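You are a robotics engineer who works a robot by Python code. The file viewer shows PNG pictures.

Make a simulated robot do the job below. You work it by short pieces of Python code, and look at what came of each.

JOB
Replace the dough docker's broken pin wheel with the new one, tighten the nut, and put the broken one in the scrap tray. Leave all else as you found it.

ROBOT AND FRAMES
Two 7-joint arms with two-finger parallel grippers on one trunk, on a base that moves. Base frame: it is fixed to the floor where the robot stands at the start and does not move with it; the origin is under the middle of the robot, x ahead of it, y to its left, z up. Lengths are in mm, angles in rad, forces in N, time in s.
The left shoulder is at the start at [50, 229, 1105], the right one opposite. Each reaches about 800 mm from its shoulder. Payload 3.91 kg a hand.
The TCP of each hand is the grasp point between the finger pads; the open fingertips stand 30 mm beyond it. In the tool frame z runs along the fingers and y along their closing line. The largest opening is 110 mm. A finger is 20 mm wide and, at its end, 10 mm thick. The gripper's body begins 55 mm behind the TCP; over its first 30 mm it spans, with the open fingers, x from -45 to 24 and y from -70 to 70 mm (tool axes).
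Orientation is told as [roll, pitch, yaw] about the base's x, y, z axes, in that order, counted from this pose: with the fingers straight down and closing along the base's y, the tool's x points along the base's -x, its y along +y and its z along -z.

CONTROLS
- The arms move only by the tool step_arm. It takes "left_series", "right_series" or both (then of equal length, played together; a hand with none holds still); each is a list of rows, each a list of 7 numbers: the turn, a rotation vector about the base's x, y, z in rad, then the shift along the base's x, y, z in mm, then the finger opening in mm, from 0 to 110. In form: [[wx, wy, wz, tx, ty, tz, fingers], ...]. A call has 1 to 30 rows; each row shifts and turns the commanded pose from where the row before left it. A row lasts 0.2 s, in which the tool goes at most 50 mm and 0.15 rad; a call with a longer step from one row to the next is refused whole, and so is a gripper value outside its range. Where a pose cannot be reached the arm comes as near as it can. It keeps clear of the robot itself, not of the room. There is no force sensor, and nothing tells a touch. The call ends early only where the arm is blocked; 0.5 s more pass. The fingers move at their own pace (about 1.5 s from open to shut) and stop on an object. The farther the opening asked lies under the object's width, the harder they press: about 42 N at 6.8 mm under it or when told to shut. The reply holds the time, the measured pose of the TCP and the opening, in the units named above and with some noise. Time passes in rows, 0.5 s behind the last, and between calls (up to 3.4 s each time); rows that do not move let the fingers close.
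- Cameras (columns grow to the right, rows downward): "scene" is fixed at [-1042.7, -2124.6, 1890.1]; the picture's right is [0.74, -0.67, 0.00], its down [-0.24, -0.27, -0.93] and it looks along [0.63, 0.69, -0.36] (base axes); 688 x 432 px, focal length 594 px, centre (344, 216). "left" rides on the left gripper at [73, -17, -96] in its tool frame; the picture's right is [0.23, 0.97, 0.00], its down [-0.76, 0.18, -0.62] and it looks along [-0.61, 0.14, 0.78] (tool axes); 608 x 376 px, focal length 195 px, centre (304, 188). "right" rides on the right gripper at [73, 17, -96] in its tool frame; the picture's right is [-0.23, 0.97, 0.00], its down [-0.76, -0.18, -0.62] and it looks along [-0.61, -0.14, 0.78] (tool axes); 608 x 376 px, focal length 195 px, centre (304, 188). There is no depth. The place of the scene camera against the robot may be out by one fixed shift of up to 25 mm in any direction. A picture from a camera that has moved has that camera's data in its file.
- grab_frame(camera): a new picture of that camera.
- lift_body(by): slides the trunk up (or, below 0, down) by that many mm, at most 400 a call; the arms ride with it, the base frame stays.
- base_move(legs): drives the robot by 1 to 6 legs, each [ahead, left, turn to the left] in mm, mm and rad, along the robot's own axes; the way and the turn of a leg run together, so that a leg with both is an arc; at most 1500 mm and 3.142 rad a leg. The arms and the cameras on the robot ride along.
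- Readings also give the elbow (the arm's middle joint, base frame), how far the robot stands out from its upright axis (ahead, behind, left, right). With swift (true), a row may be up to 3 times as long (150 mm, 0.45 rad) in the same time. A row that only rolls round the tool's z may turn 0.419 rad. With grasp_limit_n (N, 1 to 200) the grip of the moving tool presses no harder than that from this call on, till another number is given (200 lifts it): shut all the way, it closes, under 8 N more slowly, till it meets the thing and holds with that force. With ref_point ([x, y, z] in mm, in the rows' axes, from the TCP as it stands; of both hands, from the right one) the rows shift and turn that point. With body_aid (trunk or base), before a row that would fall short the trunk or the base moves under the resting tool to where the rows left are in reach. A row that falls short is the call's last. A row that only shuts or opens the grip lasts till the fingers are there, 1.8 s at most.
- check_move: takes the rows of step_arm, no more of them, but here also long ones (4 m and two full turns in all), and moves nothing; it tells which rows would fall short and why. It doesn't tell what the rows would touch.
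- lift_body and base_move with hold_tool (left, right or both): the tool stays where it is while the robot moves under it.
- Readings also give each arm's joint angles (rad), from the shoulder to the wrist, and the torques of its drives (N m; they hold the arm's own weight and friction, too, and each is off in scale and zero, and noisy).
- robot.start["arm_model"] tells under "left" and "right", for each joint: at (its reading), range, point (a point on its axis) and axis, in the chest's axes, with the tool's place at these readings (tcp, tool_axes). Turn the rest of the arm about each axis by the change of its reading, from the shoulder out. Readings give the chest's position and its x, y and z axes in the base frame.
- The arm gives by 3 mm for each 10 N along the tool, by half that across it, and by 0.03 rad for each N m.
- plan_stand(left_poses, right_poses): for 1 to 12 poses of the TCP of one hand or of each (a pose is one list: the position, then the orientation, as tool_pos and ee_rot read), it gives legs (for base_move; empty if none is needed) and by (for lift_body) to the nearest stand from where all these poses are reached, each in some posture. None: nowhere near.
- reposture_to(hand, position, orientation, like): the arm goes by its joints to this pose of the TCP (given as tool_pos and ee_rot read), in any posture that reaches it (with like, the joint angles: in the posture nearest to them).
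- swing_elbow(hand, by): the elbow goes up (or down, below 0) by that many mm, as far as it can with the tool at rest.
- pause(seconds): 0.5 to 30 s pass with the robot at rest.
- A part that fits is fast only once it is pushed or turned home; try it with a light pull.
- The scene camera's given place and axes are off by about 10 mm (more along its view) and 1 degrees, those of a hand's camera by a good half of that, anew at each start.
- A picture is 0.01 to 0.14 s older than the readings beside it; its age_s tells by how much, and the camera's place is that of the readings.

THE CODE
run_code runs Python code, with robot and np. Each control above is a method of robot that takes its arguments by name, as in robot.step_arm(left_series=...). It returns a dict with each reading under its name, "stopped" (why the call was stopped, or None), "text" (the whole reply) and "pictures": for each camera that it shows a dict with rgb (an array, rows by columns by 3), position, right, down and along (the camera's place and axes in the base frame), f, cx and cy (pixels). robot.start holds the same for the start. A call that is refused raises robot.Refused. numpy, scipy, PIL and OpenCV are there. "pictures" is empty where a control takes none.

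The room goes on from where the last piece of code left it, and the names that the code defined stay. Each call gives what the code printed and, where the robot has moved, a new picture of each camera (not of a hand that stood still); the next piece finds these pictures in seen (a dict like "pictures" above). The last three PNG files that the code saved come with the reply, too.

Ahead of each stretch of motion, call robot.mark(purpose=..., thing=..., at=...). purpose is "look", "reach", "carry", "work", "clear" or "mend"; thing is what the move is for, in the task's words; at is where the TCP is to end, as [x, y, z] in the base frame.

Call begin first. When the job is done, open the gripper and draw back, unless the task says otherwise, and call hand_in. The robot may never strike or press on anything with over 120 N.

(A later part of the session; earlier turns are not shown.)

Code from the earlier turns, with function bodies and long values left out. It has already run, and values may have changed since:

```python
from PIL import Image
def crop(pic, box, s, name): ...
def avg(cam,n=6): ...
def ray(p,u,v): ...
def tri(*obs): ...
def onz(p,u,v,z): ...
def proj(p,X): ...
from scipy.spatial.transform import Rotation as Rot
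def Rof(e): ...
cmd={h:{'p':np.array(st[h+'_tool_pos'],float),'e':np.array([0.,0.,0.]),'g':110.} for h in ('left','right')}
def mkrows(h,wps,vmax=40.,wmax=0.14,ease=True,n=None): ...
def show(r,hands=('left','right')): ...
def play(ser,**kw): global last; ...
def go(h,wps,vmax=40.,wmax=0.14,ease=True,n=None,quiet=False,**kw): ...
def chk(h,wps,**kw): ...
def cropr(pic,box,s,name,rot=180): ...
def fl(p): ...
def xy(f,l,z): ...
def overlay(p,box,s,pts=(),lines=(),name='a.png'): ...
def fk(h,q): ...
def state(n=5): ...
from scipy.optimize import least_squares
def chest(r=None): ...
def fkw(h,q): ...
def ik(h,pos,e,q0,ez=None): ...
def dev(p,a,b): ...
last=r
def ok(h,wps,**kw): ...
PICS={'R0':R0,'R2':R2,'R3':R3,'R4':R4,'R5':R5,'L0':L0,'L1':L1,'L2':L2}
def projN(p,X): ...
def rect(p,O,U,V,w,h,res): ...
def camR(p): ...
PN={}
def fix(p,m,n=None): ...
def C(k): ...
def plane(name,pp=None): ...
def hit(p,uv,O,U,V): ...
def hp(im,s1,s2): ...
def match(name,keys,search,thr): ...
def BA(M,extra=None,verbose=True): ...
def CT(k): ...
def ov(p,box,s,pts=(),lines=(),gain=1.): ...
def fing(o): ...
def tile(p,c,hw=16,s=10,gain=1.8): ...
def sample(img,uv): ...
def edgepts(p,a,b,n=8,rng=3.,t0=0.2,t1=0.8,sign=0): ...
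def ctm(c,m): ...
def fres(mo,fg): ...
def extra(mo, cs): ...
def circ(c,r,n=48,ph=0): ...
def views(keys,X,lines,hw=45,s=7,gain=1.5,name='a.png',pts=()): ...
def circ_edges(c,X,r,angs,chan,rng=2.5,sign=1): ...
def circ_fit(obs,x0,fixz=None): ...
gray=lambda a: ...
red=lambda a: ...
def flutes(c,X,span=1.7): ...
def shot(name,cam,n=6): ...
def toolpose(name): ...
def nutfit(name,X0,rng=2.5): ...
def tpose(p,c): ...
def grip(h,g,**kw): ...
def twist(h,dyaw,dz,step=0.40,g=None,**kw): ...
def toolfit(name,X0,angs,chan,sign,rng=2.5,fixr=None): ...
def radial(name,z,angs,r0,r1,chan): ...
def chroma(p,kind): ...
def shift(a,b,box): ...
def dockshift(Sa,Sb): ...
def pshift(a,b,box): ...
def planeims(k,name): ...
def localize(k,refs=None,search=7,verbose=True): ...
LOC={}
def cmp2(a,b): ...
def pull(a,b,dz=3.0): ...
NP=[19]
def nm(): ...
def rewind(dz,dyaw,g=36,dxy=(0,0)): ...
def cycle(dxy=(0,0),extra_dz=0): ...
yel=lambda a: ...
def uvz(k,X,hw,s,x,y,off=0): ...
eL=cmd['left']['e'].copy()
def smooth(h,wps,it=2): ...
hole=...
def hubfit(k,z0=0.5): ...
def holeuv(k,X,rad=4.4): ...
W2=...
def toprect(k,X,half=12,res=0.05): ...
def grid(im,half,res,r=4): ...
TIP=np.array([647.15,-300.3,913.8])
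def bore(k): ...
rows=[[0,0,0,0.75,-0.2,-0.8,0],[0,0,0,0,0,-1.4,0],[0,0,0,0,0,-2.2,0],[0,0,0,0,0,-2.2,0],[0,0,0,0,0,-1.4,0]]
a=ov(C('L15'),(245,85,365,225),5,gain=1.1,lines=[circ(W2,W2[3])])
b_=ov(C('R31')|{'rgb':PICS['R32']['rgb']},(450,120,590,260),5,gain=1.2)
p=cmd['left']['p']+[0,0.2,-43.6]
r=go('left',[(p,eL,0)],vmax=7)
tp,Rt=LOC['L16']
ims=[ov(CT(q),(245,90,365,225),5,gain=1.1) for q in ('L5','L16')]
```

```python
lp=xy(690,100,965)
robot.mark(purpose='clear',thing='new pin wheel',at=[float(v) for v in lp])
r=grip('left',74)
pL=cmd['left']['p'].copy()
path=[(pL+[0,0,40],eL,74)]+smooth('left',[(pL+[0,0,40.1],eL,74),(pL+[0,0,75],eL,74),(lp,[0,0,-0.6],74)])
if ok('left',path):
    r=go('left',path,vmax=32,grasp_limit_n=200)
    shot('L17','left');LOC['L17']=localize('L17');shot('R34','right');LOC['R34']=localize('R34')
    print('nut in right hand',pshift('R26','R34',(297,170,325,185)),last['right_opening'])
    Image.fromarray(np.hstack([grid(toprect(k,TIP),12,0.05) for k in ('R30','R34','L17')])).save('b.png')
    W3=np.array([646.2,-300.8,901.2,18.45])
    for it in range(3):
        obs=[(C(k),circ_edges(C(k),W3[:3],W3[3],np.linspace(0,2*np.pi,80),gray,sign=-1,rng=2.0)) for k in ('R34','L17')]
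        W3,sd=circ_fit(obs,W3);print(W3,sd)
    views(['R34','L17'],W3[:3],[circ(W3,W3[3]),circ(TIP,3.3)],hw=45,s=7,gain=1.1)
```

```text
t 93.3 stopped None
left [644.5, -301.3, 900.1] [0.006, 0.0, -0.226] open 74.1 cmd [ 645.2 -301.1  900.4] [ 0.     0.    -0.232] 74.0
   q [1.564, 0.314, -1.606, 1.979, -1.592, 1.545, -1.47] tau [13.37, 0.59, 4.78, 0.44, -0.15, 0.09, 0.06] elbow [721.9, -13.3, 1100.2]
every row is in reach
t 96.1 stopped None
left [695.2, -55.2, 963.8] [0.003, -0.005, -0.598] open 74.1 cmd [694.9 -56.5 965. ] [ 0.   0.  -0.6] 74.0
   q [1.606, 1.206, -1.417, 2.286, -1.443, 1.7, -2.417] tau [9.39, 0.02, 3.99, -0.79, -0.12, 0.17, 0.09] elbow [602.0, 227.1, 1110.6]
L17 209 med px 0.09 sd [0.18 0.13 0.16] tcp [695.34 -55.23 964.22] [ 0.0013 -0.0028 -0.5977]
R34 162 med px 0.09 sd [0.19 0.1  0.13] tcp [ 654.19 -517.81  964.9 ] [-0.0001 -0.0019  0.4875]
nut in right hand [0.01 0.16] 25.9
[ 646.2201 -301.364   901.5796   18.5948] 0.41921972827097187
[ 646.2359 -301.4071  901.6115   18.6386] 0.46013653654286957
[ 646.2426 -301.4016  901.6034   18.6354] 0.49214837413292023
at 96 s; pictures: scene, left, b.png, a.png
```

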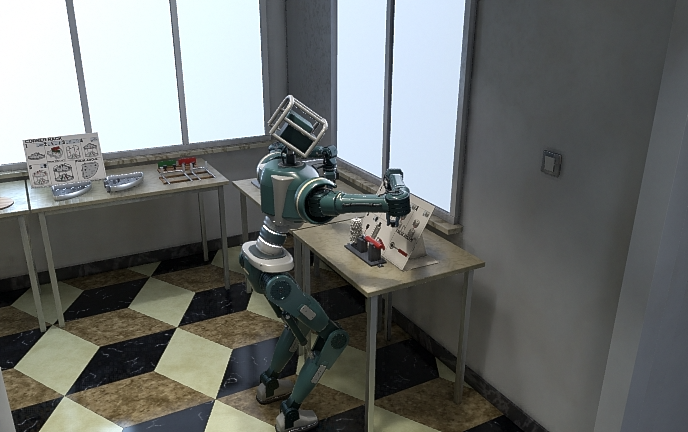

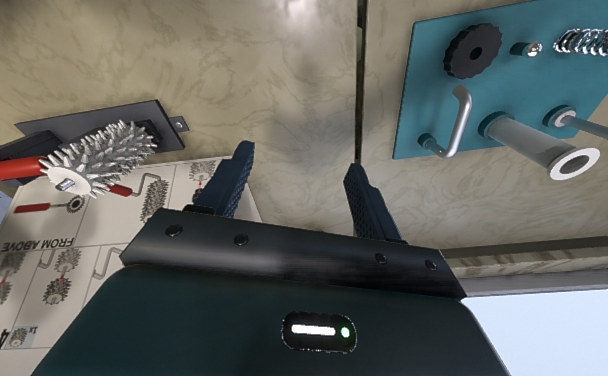

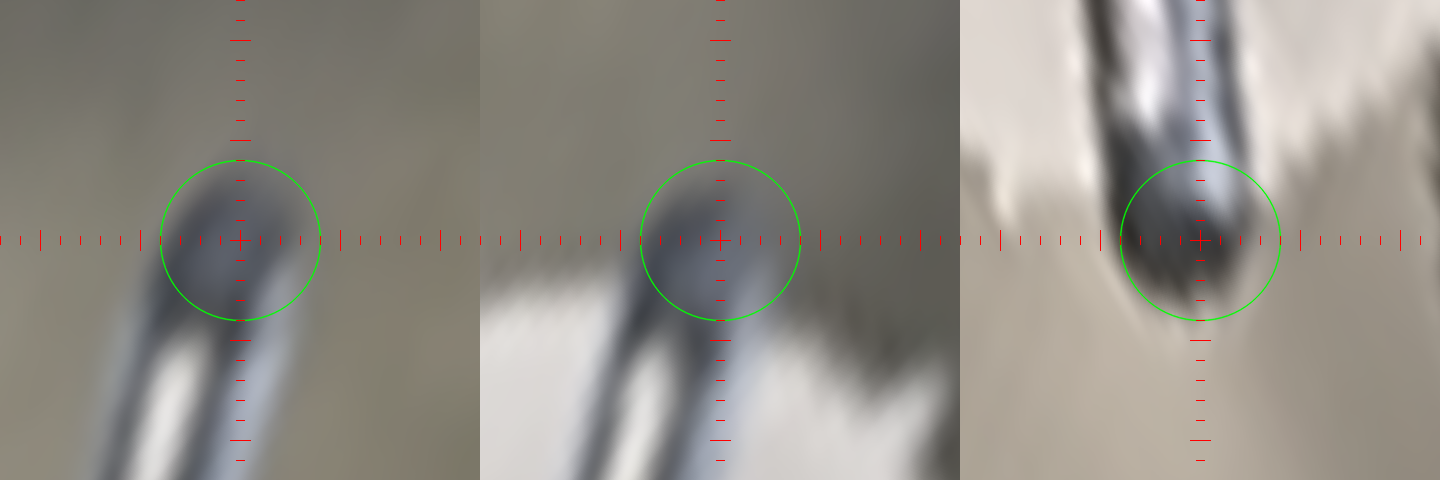

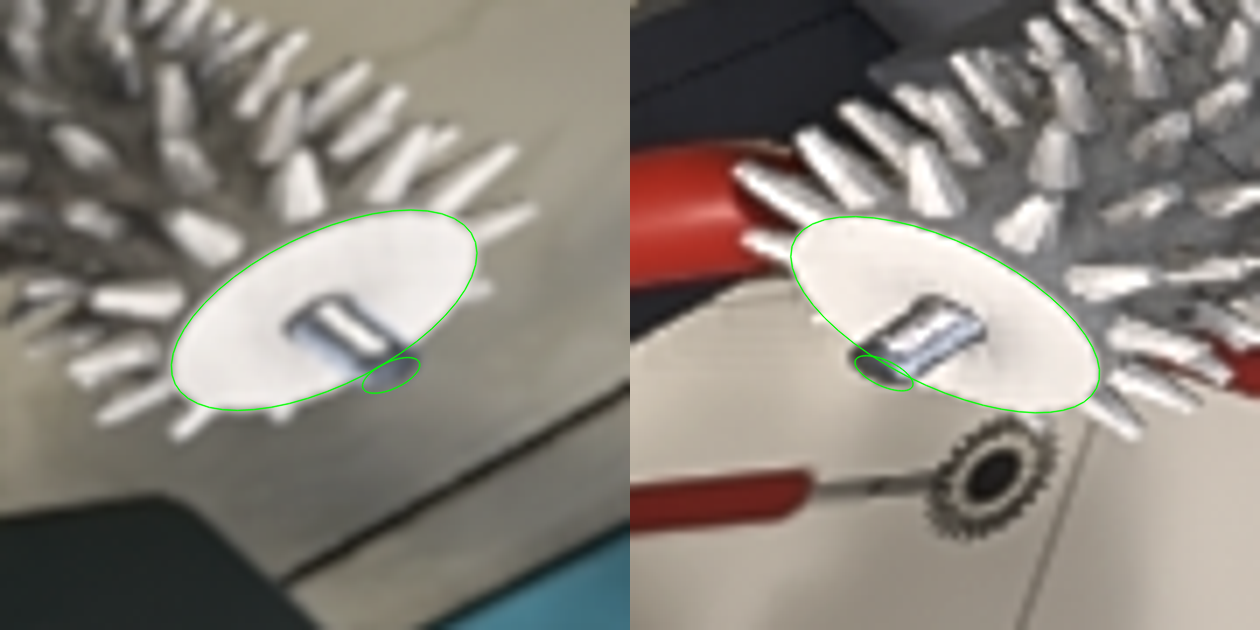

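```python
TIP=np.array([646.3,-300.8,913.6])
hv=([644.7,-301.3,968],[0,0,1.103],0)
if ok('right',[hv,([644.7,-301.3,942],[0,0,1.103],0)]):
    robot.mark(purpose='carry',thing="dough docker's nut (onto the axle)",at=[644.7,-301.3,943])
    r=go('right',[hv],vmax=36)
    shot('R35','right');LOC['R35']=localize('R35');shot('L18','left');LOC['L18']=localize('L18')
    print('nut in hand',pshift('R26','R35',(297,170,325,194)))
    tp,Rt=LOC['R35']
    X,sd=toolfit('R35',[0,0,10,13.1],np.pi+np.linspace(-0.9,0.9,60),red,1);print(X,sd)
    nt=tp+Rt@X[:3];print(nt)
    L_=[circ(nt,13.2),circ(nt-[0,0,13],13.2),circ(nt-[0,0,24],10),circ(TIP,3.3)]
    views(['R35','L18'],nt-[0,0,22],L_,hw=45,s=7,gain=1.6)
    views(['R35','L18'],nt-[0,0,22],[],hw=45,s=7,gain=1.6,name='b.png')
```

```text
every row is in reach
t 98.0 stopped None
right [647.1, -302.7, 967.5] [-0.005, -0.002, 1.099] open 25.9 cmd [ 644.7 -301.3  968. ] [0.    0.    1.103] 0.0
   q [1.737, 0.283, -1.559, 1.939, -1.407, 1.567, -2.813] tau [11.9, 0.58, 6.51, -0.8, 0.03, -0.01, -0.07] elbow [581.6, -598.2, 1158.5]
R35 170 med px 0.06 sd [0.21 0.11 0.09] tcp [ 646.94 -302.67  967.37] [-0.0036  0.      1.099 ]
L18 201 med px 0.09 sd [0.18 0.17 0.19] tcp [695.37 -55.78 964.17] [ 0.0028 -0.0016 -0.5959]
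nut in hand [0.03 0.01]
[-1.5375  0.0378 10.     13.5277] 0.2184558947717322
[ 647.6346 -301.2961  957.3683]
at 98 s; pictures: scene, right, a.png, b.png
```

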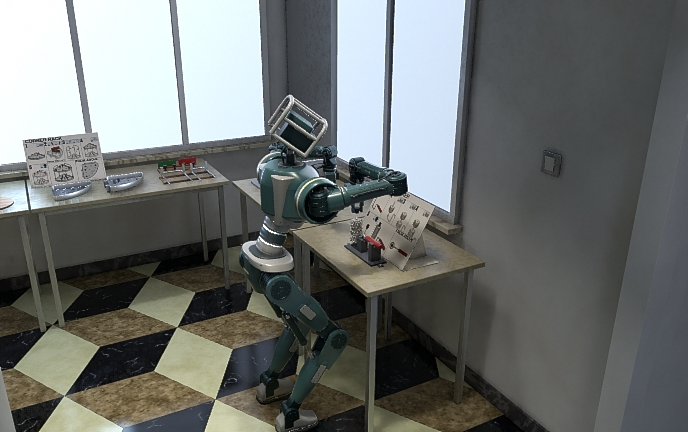

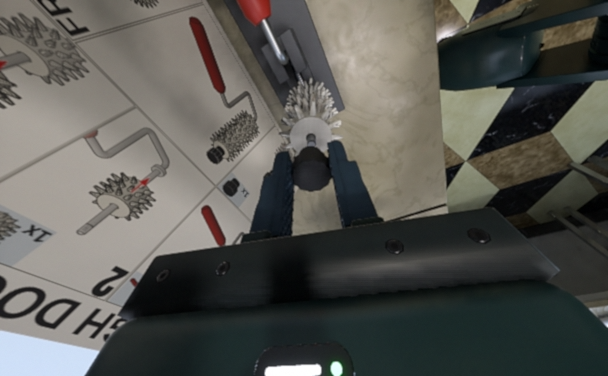

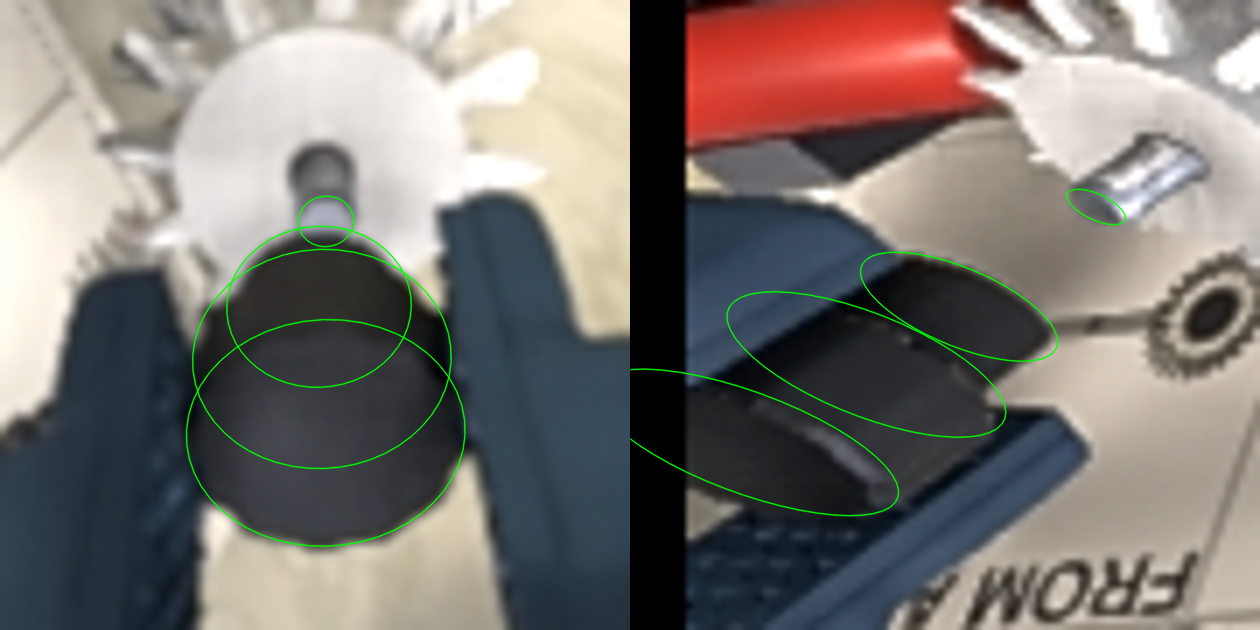

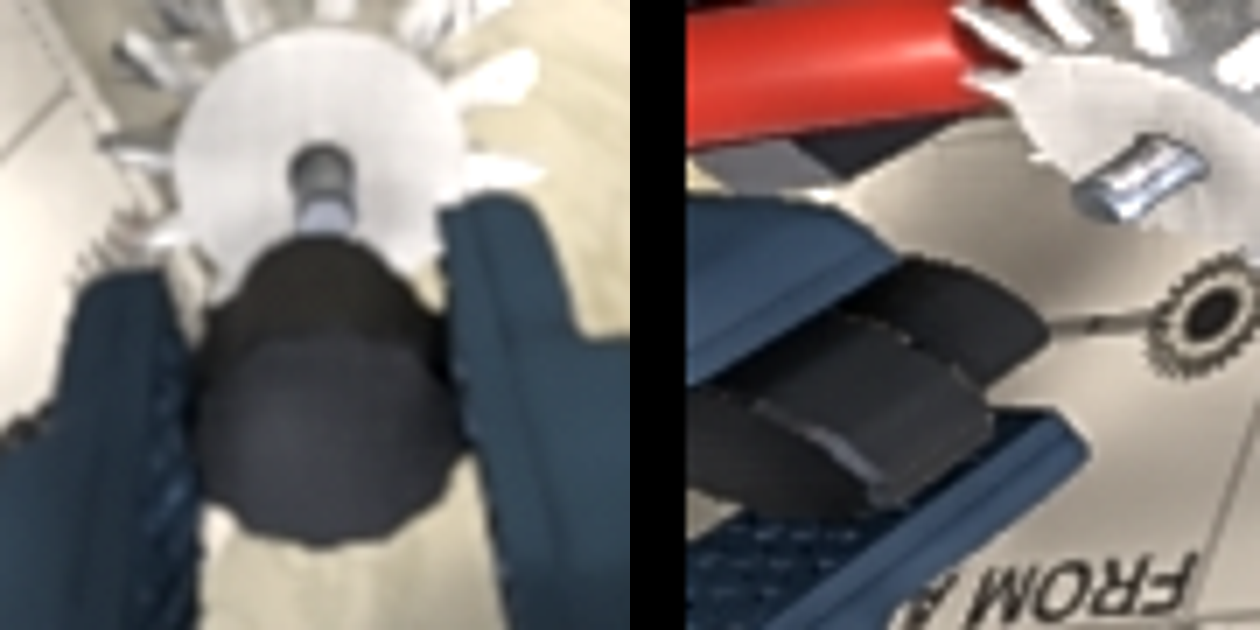

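```python
Xc=nt-[0,0,22]
cl,cr=C('L18'),C('R35')
def Z(k,pts,off=0): return np.array([uvz(k,Xc,45,7,x,y,off) for x,y in pts])
colL=Z('L18',[(905,256),(935,260),(960,268),(1010,292),(1040,318)],630)
knbL=Z('L18',[(868,318),(915,340),(960,372),(985,400),(993,418)],630)
topL=Z('L18',[(765,402),(820,428),(862,462),(882,492)],630)
colR=Z('R35',[(325,233),(290,240),(260,262),(360,238),(390,258),(410,283),(243,283)])
d=nt-cr['position'];az=np.arctan2(d[1],d[0]);topR=circ_edges(cr,nt,13.4,az+np.linspace(-0.9,0.9,12),red)
topR2=Z('R35',[(250,345),(320,327),(405,340)])
def rad(c,uv,z,xy_): return np.linalg.norm(hit(c,uv,np.array([0,0,z]),np.array([1.,0,0]),np.array([0,1.,0]))[:,:2]-xy_,axis=1)
def res(x):
    return np.r_[rad(cl,colL,x[3],x[:2])-x[5],rad(cr,colR,x[3],x[:2])-x[5],rad(cl,topL,x[2],x[:2])-x[6]+0.2,rad(cr,topR,x[2],x[:2])-x[6],rad(cl,knbL,x[4],x[:2])-x[6],(x[6]-13.2)*3]
s=least_squares(res,[nt[0],nt[1],nt[2],nt[2]-24,nt[2]-13,10,13.2]);x=s.x;print(x,np.std(s.fun))
tp,Rt=LOC['R35'];NB=Rt.T@(np.array([x[0],x[1],x[3]])-tp);print('bottom in tool',NB,'top',Rt.T@(x[:3]-tp))
L_=[circ(x[:3],x[6]),circ([x[0],x[1],x[4]],x[6]),circ([x[0],x[1],x[3]],x[5]),circ(TIP,3.3)]
views(['R35','L18'],Xc,L_,hw=45,s=7,gain=1.6)
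Image.fromarray(np.hstack([grid(toprect(k,TIP),12,0.05) for k in ('R35','L18')])).save('b.png')
```

```text
[ 647.1037 -301.1673  958.1132  933.3961  945.4836    9.16     13.1272] 0.26837236855458324
bottom in tool [-1.4119  0.656  33.9701] top [-1.4109  0.5665  9.2532]
at 98 s; pictures: a.png, b.png
```

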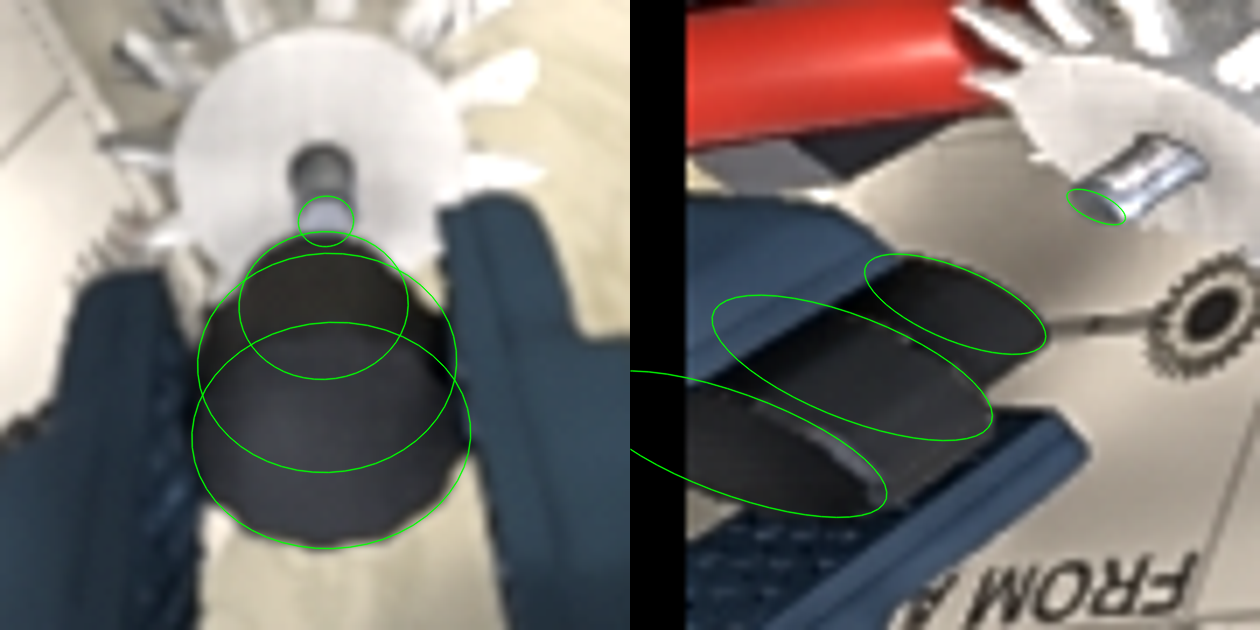

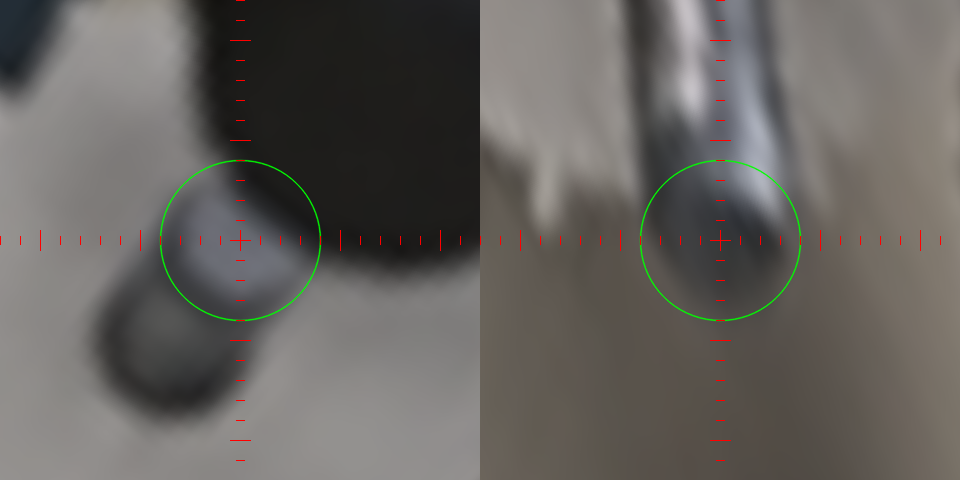

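```python
TIP=np.array([646.4,-300.65,913.6]);NB=np.array([-1.3,0.35,34.0])
eR=cmd['right']['e'].copy()
r=go('right',[(cmd['right']['p']+[-0.8,0.7,-17.8],eR,0)],vmax=6)
def nutpos(k,kl=None):
    shot(k,'right');LOC[k]=localize(k);tp,Rt=LOC[k];b=tp+Rt@NB
    print('nut bottom',b,'off tip',b-TIP,'slip',pshift('R35',k,(297,170,325,194)))
    if kl:
        shot(kl,'left');PN[kl]=PN['L18'].copy();LOC[kl]=localize(kl,verbose=False)
        L_=[circ(b,9.16),circ(b+[0,0,24.7],13.1)]
        views([k,kl],np.array([646.4,-300.6,916]),L_,hw=45,s=7,gain=1.6)
    return b
b=nutpos('R36','L19')
```

```text
t 99.1 stopped None
right [644.7, -302.4, 951.2] [-0.005, -0.001, 1.095] open 25.9 cmd [ 643.9 -300.6  950.2] [0.    0.    1.103] 0.0
   q [1.707, 0.281, -1.587, 1.95, -1.445, 1.545, -2.805] tau [12.0, 1.26, 6.6, -0.53, 0.1, -0.01, -0.09] elbow [583.3, -598.9, 1146.9]
R36 172 med px 0.07 sd [0.21 0.1  0.08] tcp [ 646.03 -301.98  950.03] [-0.0033  0.0002  1.0981]
nut bottom [ 646.4099 -300.7163  916.0278] off tip [ 0.0099 -0.0663  2.4278] slip [-0.01  0.02]
at 99 s; pictures: scene, right, a.png
```

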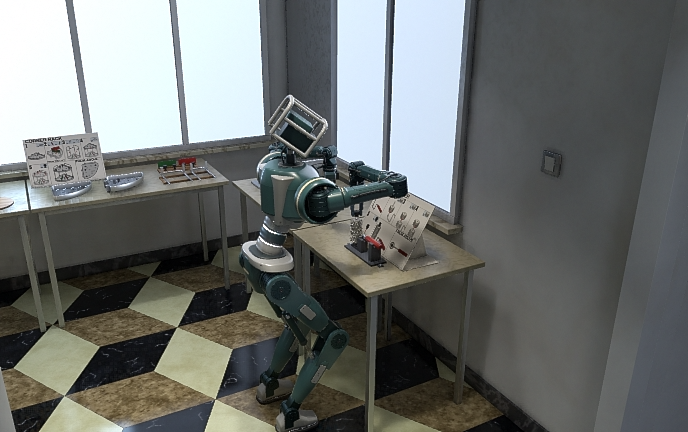

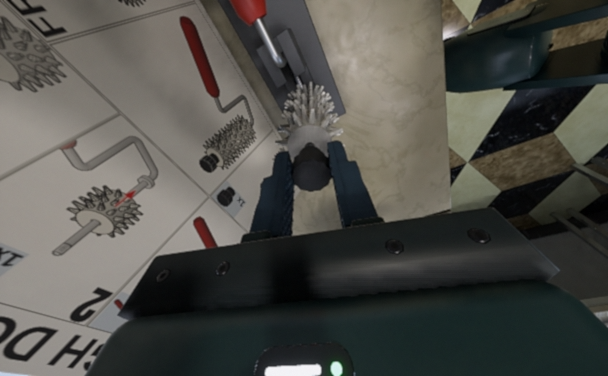

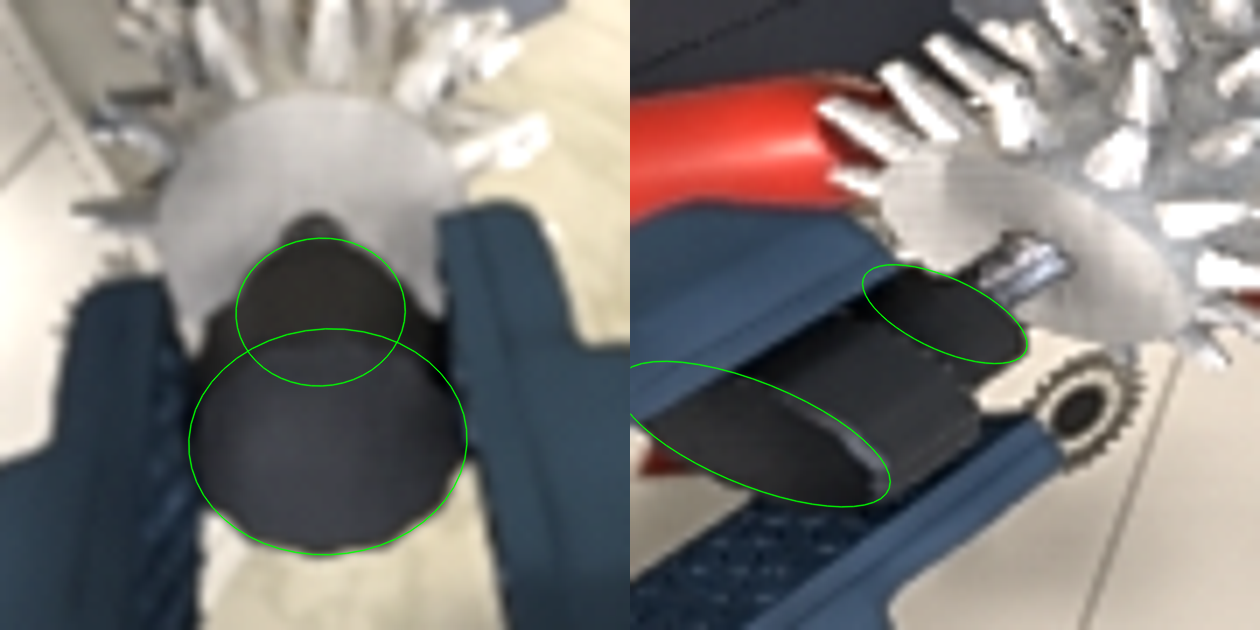

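```python
r=go('right',[(cmd['right']['p']+[0,0,-9.5],eR,0)],vmax=2.4)
b=nutpos('R37','L20')
```

```text
t 100.3 stopped None
right [643.5, -302.5, 943.2] [-0.005, -0.001, 1.095] open 25.9 cmd [ 643.9 -300.6  940.7] [0.    0.    1.103] 0.0
   q [1.709, 0.279, -1.611, 1.958, -1.456, 1.52, -2.798] tau [11.2, 1.11, 5.68, -0.84, 0.09, -0.12, -0.12] elbow [582.0, -598.4, 1144.3]
R37 161 med px 0.06 sd [0.22 0.11 0.09] tcp [ 644.12 -301.79  942.06] [-0.0046  0.      1.0983]
nut bottom [ 644.5368 -300.542   908.0623] off tip [-1.8632  0.108  -5.5377] slip [-0.    0.01]
at 100 s; pictures: scene, right, a.png
```

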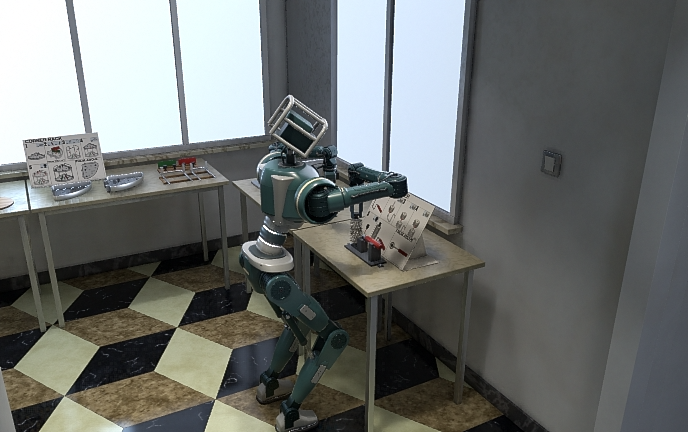

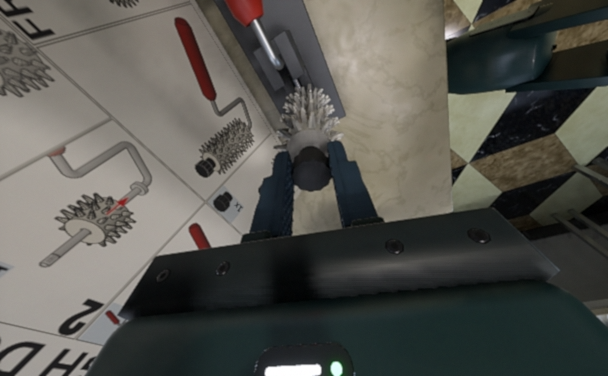

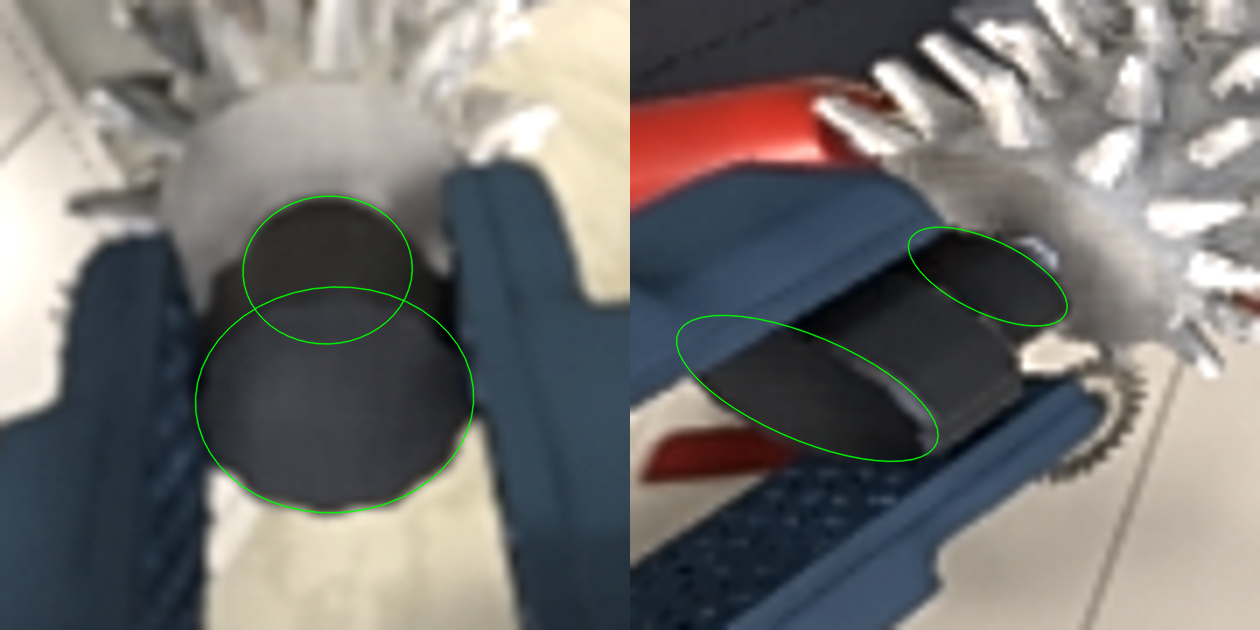

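```python
PITCH=1.25
def screw(dyaw,off=(0,0),dxy=(0,0),dz=None,step=0.40):
    dz=dyaw/2/np.pi*PITCH if dz is None else dz
    n=int(np.ceil(abs(dyaw)/step+(1 if abs(dyaw)>2*step else 0)));w=np.ones(n)
    if n>=3: w[0]=w[-1]=0.5
    t=np.r_[0,np.cumsum(w)]/w.sum();off=np.array(off,float)
    Pp=np.array([np.r_[off-Rot.from_euler('z',dyaw*a).as_matrix()[:2,:2]@off+np.array(dxy)*a,dz*a] for a in t])
    rows=[[0,0,float(dyaw*(t[i+1]-t[i])),*[float(v) for v in Pp[i+1]-Pp[i]],0] for i in range(n)]
    r=play({'right':rows});cmd['right']['p']+=Pp[-1];cmd['right']['e'][2]+=dyaw;show(r,('right',))
    if r['stopped'] or 'out of reach' in r['text']: print(r['text'])
    return r
robot.mark(purpose='work',thing="dough docker's nut (screw on and tighten)",at=[645.3,-300.6,936])
tp,Rt=LOC['R37'];off=(Rt@NB)[:2];print(off)
r=screw(-5.76,off=off,dxy=(1.2,0.0));TURN=[5.76]
b=nutpos('R38','L21')
```

```text
[0.4191 1.244 ]
t 103.9 stopped None
right [645.9, -303.1, 941.4] [0.006, 0.005, 1.624] open 25.9 cmd [ 645.8 -300.6  939.6] [ 0.     0.    -4.657] 0.0
   q [2.068, 0.195, -1.963, 1.937, -1.178, 1.162, 2.845] tau [9.86, 0.62, 3.65, -1.7, 0.15, -0.18, -0.06] elbow [562.7, -567.3, 1244.9]
R38 138 med px 0.07 sd [0.19 0.12 0.07] tcp [ 646.72 -301.45  940.94] [0.0047 0.005  1.6272]
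nut bottom [ 646.149  -300.3468  906.9404] off tip [-0.251   0.3032 -6.6596] slip [-0.08  0.  ]
at 104 s; pictures: scene, right, a.png
```

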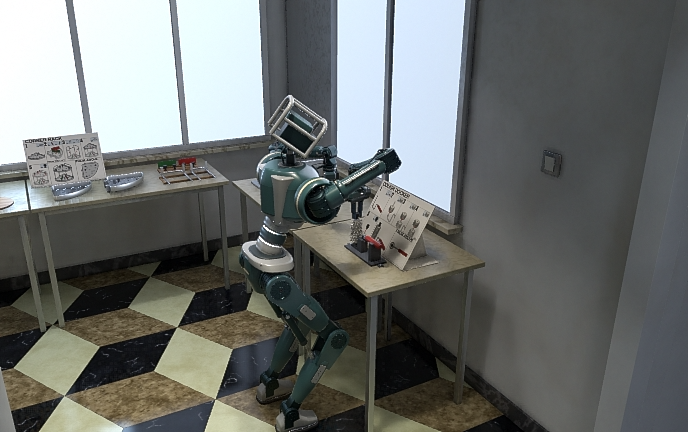

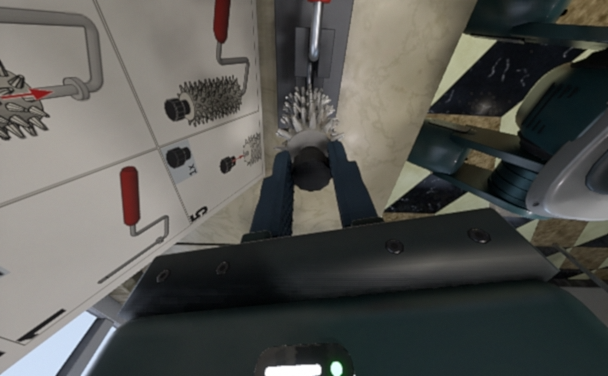

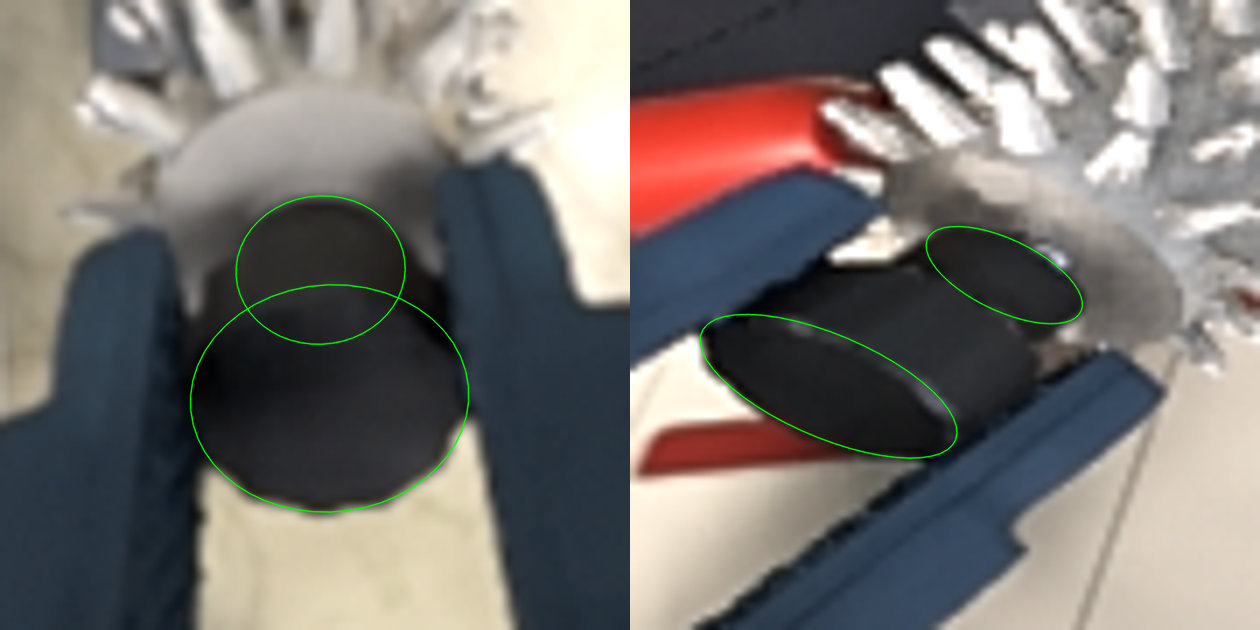

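```python
def nutmeas(k):
    kl='L%d'%(100+int(k[1:]));shot(kl,'left');PN[kl]=PN['L18'].copy()
    shot(k,'right');LOC[k]=localize(k);return kl
def stroke(dyaw=-5.76,back=5.76,dxy=(0,0),dz=0):
    r=rewind(0,back,dxy=dxy) if dz==0 else rewind(dz,back,dxy=dxy)
    if r['stopped'] or 'out of reach' in r['text']: print(r['text']);return False
    k0=nm();shot(k0,'right');X,sd=toolfit(k0,[0,0,8.5,13.1],np.pi+np.linspace(-1.2,1.2,60),red,1);print(k0,'nut in tool',X,sd)
    if np.hypot(X[0],X[1])>2.6: return False
    r=grip('right',0)
    if not 25<r['right_opening']<27.6: return False
    k1=nm();shot(k1,'right');LOC[k1]=localize(k1)
    r=screw(dyaw);TURN[0]+=-dyaw
    k2=nm();kl=nutmeas(k2)
    print('advance',LOC[k2][0][2]-LOC[k1][0][2],'slip',pshift(k1,k2,(297,175,325,197)),'turns',TURN[0]/2/np.pi)
    a=[ov(CT(q),(270,115,350,205),5,gain=1.8) for q in (k1,k2)]+[ov(C(kl),(15,145,105,235),5,gain=1.6)];Image.fromarray(np.hstack(a)).save('a.png')
    return not r['stopped']
NP[0]=40
if stroke(dxy=(-0.7,0.8)): stroke()
```

```text
t 107.7 stopped None
right [645.5, -301.9, 939.1] [0.002, -0.001, 1.104] open 36.0 cmd [ 645.1 -299.8  939.6] [0.    0.    1.103] 36.0
   q [1.682, 0.274, -1.607, 1.941, -1.47, 1.524, -2.817] tau [12.05, 0.34, 6.6, -0.82, 0.04, 0.06, -0.04] elbow [583.8, -595.1, 1140.3]
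R41 nut in tool [-0.6647 -0.1341  8.5    13.0957] 0.26827995119261616
t 108.3 stopped None
right [645.5, -301.8, 939.1] [0.002, -0.001, 1.104] open 25.8 cmd [ 645.1 -299.8  939.6] [0.    0.    1.103] 0.0
   q [1.682, 0.274, -1.609, 1.941, -1.47, 1.524, -2.817] tau [12.47, 0.74, 6.6, -0.53, 0.15, 0.01, -0.05] elbow [583.8, -595.1, 1140.3]
R42 159 med px 0.07 sd [0.2  0.11 0.09] tcp [ 647.34 -300.29  938.2 ] [0.0049 0.0008 1.1068]
t 112.0 stopped None
right [646.3, -300.1, 938.1] [0.002, -0.004, 1.63] open 25.8 cmd [ 645.1 -299.8  938.4] [ 0.     0.    -4.657] 0.0
   q [2.056, 0.197, -1.96, 1.943, -1.196, 1.155, 2.854] tau [11.85, 1.61, 5.61, -2.25, 0.04, 0.15, -0.09] elbow [565.8, -567.7, 1241.5]
R43 133 med px 0.07 sd [0.19 0.13 0.08] tcp [ 646.43 -299.93  937.14] [ 0.0015 -0.0019  1.6287]
advance -1.0619771124868294 slip [ 0.03 -0.06] turns 1.8334649444186342
t 115.8 stopped None
right [645.4, -301.5, 938.3] [0.003, -0.004, 1.104] open 36.4 cmd [ 645.1 -299.8  938.4] [0.    0.    1.103] 36.0
   q [1.686, 0.278, -1.607, 1.944, -1.468, 1.52, -2.817] tau [11.96, 1.31, 6.42, -0.46, 0.06, 0.05, -0.05] elbow [582.7, -596.6, 1137.8]
R44 nut in tool [-1.0519  0.4585  8.5    13.0825] 0.2562196101883639
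t 116.4 stopped None
right [645.4, -301.6, 938.2] [0.003, -0.004, 1.104] open 26.1 cmd [ 645.1 -299.8  938.4] [0.    0.    1.103] 0.0
   q [1.686, 0.279, -1.607, 1.944, -1.468, 1.52, -2.817] tau [12.47, 0.81, 6.41, -0.56, 0.12, 0.07, -0.04] elbow [582.7, -596.6, 1137.8]
R45 159 med px 0.07 sd [0.2  0.11 0.09] tcp [ 647.3  -300.87  937.24] [ 0.0042 -0.0023  1.1059]
t 120.2 stopped None
right [646.6, -301.7, 937.5] [0.002, -0.006, 1.623] open 26.1 cmd [ 645.1 -299.8  937.3] [ 0.     0.    -4.657] 0.0
   q [2.037, 0.202, -1.951, 1.943, -1.213, 1.166, 2.862] tau [11.52, 1.92, 6.0, -2.0, 0.0, -0.08, -0.14] elbow [566.8, -570.3, 1240.1]
R46 132 med px 0.06 sd [0.19 0.13 0.08] tcp [ 646.8  -300.59  936.15] [ 0.0023 -0.0029  1.6246]
advance -1.0926519579231808 slip [0.03 0.01] turns 2.7501974166279517
at 120 s; pictures: scene, right, a.png
```

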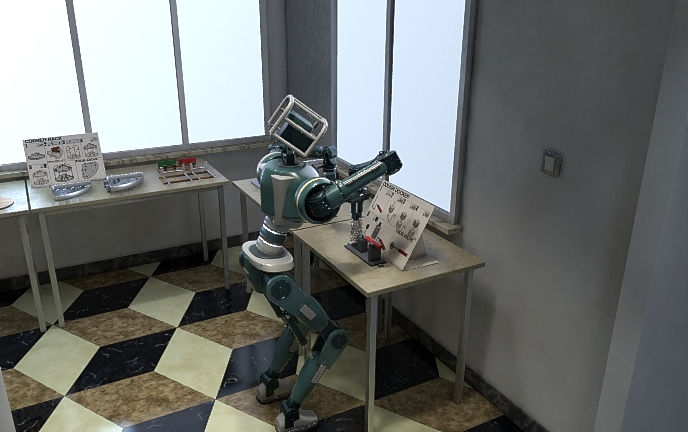

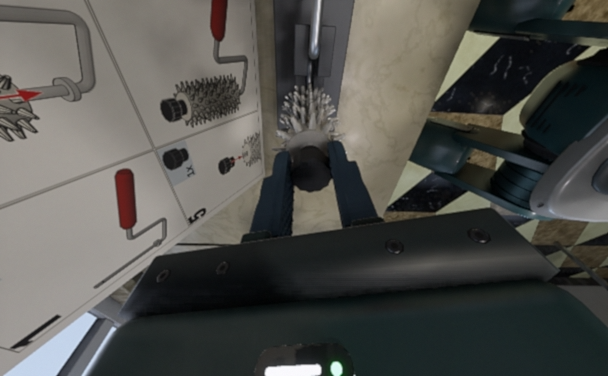

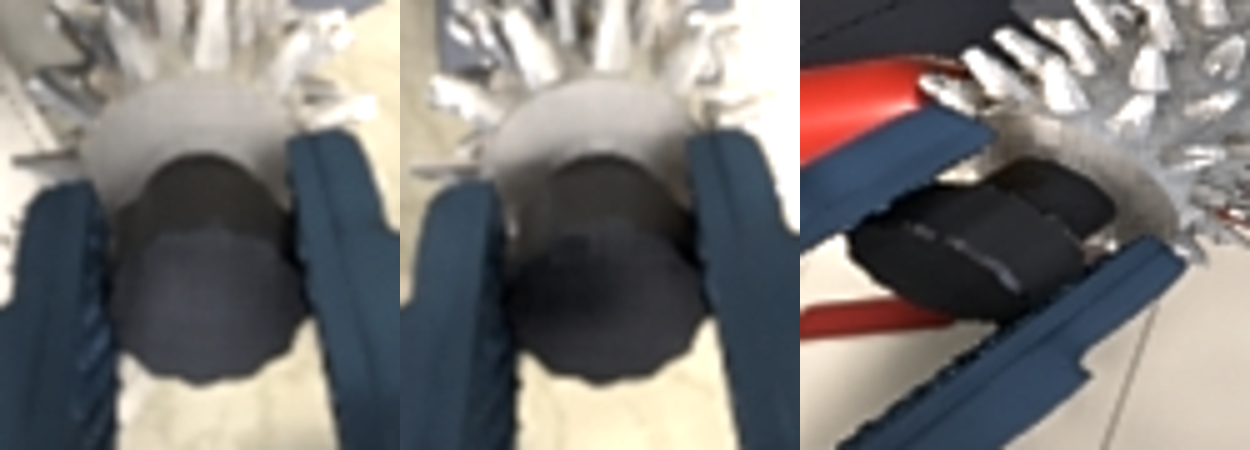

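```python
def rewind(dz,dyaw,g=36,dxy=(0,0)):
    rows=[[0,0,0,0,0,0,g]]
    n=int(np.ceil(abs(dyaw)/0.41+0.9));w=np.ones(n);w[0]=w[-1]=0.55;w/=w.sum()
    rows+=[[0,0,float(dyaw*x),float(dxy[0]*x),float(dxy[1]*x),float(dz*x),g] for x in w]
    r=play({'right':rows});cmd['right']['p']+=[dxy[0],dxy[1],dz];cmd['right']['e'][2]+=dyaw;cmd['right']['g']=float(g);show(r,('right',));return r
stroke(dz=1.2)
```

```text
t 124.2 stopped None
right [645.6, -301.1, 937.5] [0.001, -0.001, 1.104] open 35.8 cmd [ 645.1 -299.8  938.5] [0.    0.    1.103] 36.0
   q [1.674, 0.278, -1.604, 1.943, -1.477, 1.527, -2.813] tau [12.65, 0.49, 6.39, -0.52, 0.15, 0.07, -0.06] elbow [584.6, -595.8, 1137.4]
R47 nut in tool [-0.3193  0.1572  8.5    12.9722] 0.23986924748771055
t 124.7 stopped None
right [645.6, -301.1, 937.4] [0.001, -0.001, 1.104] open 26.0 cmd [ 645.1 -299.8  938.5] [0.    0.    1.103] 0.0
   q [1.674, 0.276, -1.606, 1.943, -1.477, 1.527, -2.813] tau [12.2, 0.62, 6.62, -0.69, 0.11, 0.04, -0.06] elbow [584.6, -595.8, 1137.4]
R48 157 med px 0.07 sd [0.2  0.11 0.09] tcp [ 647.15 -300.72  937.24] [0.0046 0.0002 1.1047]
t 128.4 stopped None
right [645.6, -301.2, 935.9] [0.001, -0.001, 1.628] open 26.0 cmd [ 645.1 -299.8  937.3] [ 0.     0.    -4.657] 0.0
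   q [2.028, 0.204, -1.939, 1.941, -1.218, 1.182, 2.866] tau [11.46, 1.15, 4.94, -1.75, 0.1, -0.15, -0.02] elbow [566.5, -571.6, 1237.9]
R49 131 med px 0.06 sd [0.19 0.13 0.08] tcp [ 646.53 -300.32  936.14] [0.0017 0.0004 1.6282]
advance -1.09242876551275 slip [-0.05 -0.03] turns 3.6669298888372683
at 128 s; pictures: scene, a.png
```

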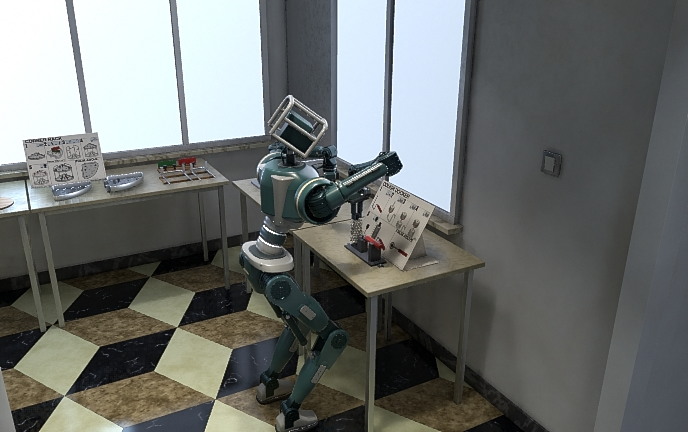

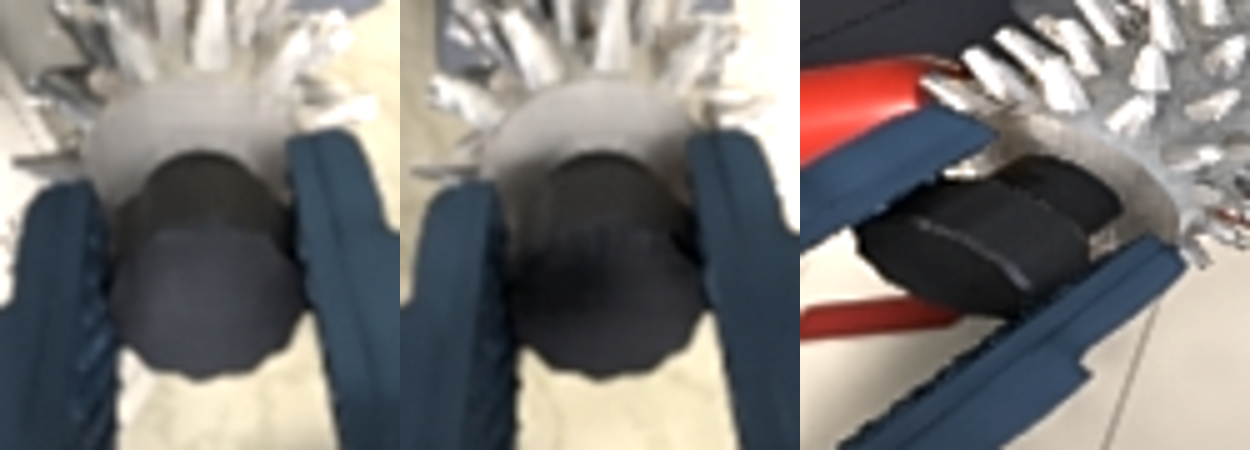

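```python
r=rewind(0.5,5.76)
k0=nm();shot(k0,'right');print(toolfit(k0,[0,0,9.5,13.1],np.pi+np.linspace(-1.2,1.2,60),red,1))
r=grip('right',0)
kg=nm();shot(kg,'right');LOC[kg]=localize(kg)
def flph(k,z=9.5):
    c=CT(k);X,sd=toolfit(k,[0,0,z,13.1],np.pi+np.linspace(-1.0,1.0,60),red,1)
    uv=circ_edges(c,X[:3],X[3],np.pi+np.linspace(-0.8,0.8,120),red)
    P_=hit(c,uv,np.array([0,0,z]),np.array([1.,0,0]),np.array([0,1.,0]))[:,:2]-X[:2]
    a=np.arctan2(P_[:,1],P_[:,0]);rr=np.linalg.norm(P_,axis=1)
    A_=np.c_[np.ones(len(a)),np.cos(a),np.sin(a),np.cos(12*a),np.sin(12*a)];s=np.linalg.lstsq(A_,rr,rcond=None)[0]
    return round(float(np.arctan2(s[4],s[3])/12),3),round(float(np.hypot(s[3],s[4])),2)
print('phase',flph(kg))
def step(d,stp=0.3):
    r=screw(-d,step=stp);TURN[0]+=d
    k=nm();shot(k,'right')
    lag=(r['right_ee_rot'][2]-cmd['right']['e'][2]+np.pi)%(2*np.pi)-np.pi;tq=r['right_joint torques'][6]
    print('>>> turns %.3f lag %.3f tau7 %.2f phase %s'%(TURN[0]/2/np.pi,lag,tq,flph(k)),k)
    return r,lag,tq,k
for d in (1.3,0.45,0.45,0.45,0.45,0.45,0.45):
    r,lag,tq,k=step(d)
    if r['stopped'] or abs(lag)>0.012 or abs(tq+0.07)>0.2: break
kl=nutmeas(k)
a=[ov(CT(q),(270,115,350,205),5,gain=1.8) for q in (kg,k)]+[ov(C(kl),(15,145,105,235),5,gain=1.6)];Image.fromarray(np.hstack(a)).save('a.png')
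```

```text
t 132.4 stopped None
right [645.8, -300.9, 935.5] [-0.002, 0.002, 1.108] open 35.8 cmd [ 645.1 -299.8  937.8] [0.    0.    1.103] 36.0
   q [1.691, 0.274, -1.618, 1.943, -1.468, 1.517, -2.82] tau [12.42, 0.54, 6.25, -0.62, 0.02, 0.0, -0.04] elbow [587.2, -596.7, 1141.4]
(array([-1.7149,  0.3869,  9.5   , 12.9957]), np.float64(0.2570323175174104))
t 133.0 stopped None
right [645.8, -300.8, 935.4] [-0.002, 0.002, 1.108] open 26.0 cmd [ 645.1 -299.8  937.8] [0.    0.    1.103] 0.0
   q [1.691, 0.274, -1.62, 1.943, -1.468, 1.517, -2.819] tau [12.45, 0.68, 6.56, -0.79, 0.1, 0.04, -0.06] elbow [587.2, -596.7, 1141.4]
R51 158 med px 0.06 sd [0.2  0.11 0.08] tcp [ 647.2  -300.9   935.33] [0.001  0.0041 1.1103]
phase (-0.24, 0.35)
t 134.6 stopped None
right [644.3, -300.9, 936.0] [-0.006, 0.001, -0.199] open 26.0 cmd [ 645.1 -299.8  937.6] [ 0.     0.    -0.197] 0.0
   q [1.742, 0.269, -1.662, 1.944, -1.433, 1.475, -1.513] tau [12.82, 0.98, 6.39, -0.78, -0.11, -0.06, -0.07] elbow [581.8, -591.3, 1151.7]
>>> turns 3.874 lag -0.002 tau7 -0.07 phase (-0.242, 0.51) R52
t 135.3 stopped None
right [644.5, -300.9, 936.0] [-0.004, 0.002, -0.644] open 26.0 cmd [ 645.1 -299.8  937.5] [ 0.     0.    -0.647] 0.0
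   q [1.752, 0.269, -1.672, 1.943, -1.422, 1.463, -1.073] tau [12.82, 2.12, 6.05, -1.31, -0.2, 0.23, 0.05] elbow [584.2, -593.7, 1158.0]
>>> turns 3.945 lag 0.003 tau7 0.05 phase (-0.216, 0.34) R53
t 136.3 stopped None
right [646.2, -301.9, 936.6] [0.0, -0.001, -1.084] open 26.0 cmd [ 645.1 -299.8  937.4] [ 0.     0.    -1.097] 0.0
   q [1.782, 0.267, -1.7, 1.944, -1.408, 1.431, -0.639] tau [11.55, 2.32, 6.17, -0.98, 0.49, 0.38, 0.38] elbow [580.1, -592.2, 1166.8]
>>> turns 4.017 lag 0.013 tau7 0.38 phase (0.237, 0.29) R54
R54 80 med px 0.08 sd [0.4  0.19 0.13] tcp [ 647.01 -301.73  935.1 ] [ 0.0016 -0.0007 -1.0802]
at 136 s; pictures: scene, right, a.png
```

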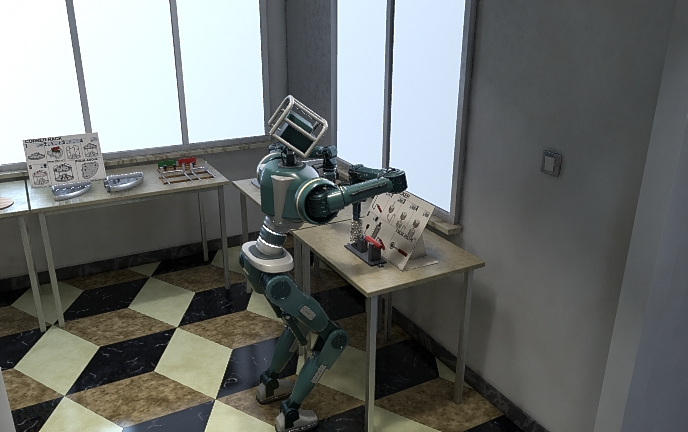

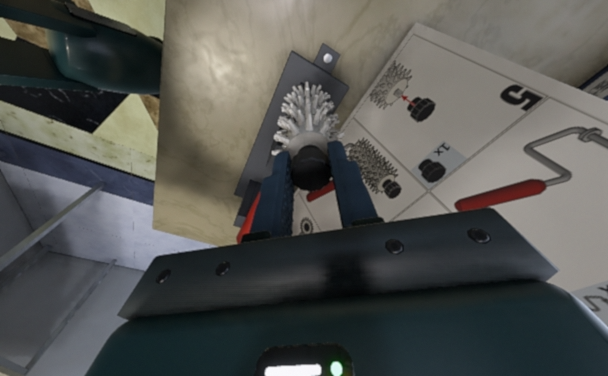

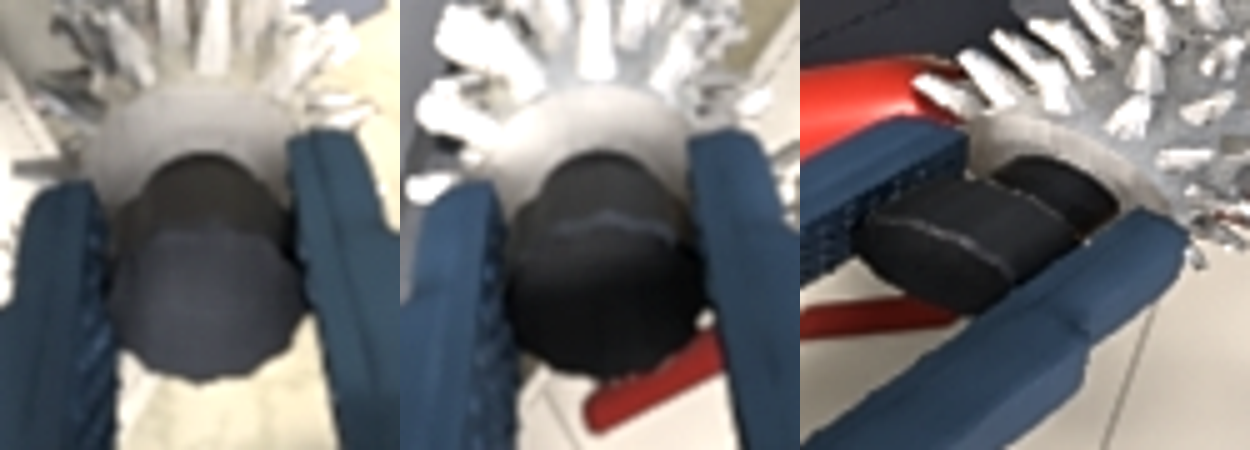

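```python
kA=k;klA=kl
r,lag,tq,k=step(0.2,0.1)
kl=nutmeas(k)
a=[ov(CT(q),(270,115,350,205),5,gain=2.2) for q in (kA,k)];b_=[ov(C(q),(25,150,105,240),5,gain=2.4) for q in (klA,kl)]
Image.fromarray(np.vstack([np.hstack(a),np.hstack(b_)])).save('a.png')
```

```text
t 137.0 stopped None
right [646.1, -302.0, 936.6] [-0.003, -0.003, -1.284] open 25.7 cmd [ 645.1 -299.8  937.3] [ 0.     0.    -1.297] 0.0
   q [1.789, 0.265, -1.707, 1.943, -1.401, 1.426, -0.44] tau [12.42, 2.02, 5.76, -1.11, 0.56, 0.32, 0.33] elbow [578.8, -590.7, 1167.5]
>>> turns 4.049 lag 0.013 tau7 0.33 phase (0.004, 0.31) R55
R55 87 med px 0.07 sd [0.34 0.28 0.14] tcp [ 646.94 -301.89  935.03] [-0.0003 -0.0016 -1.279 ]
at 137 s; pictures: scene, right, a.png
```

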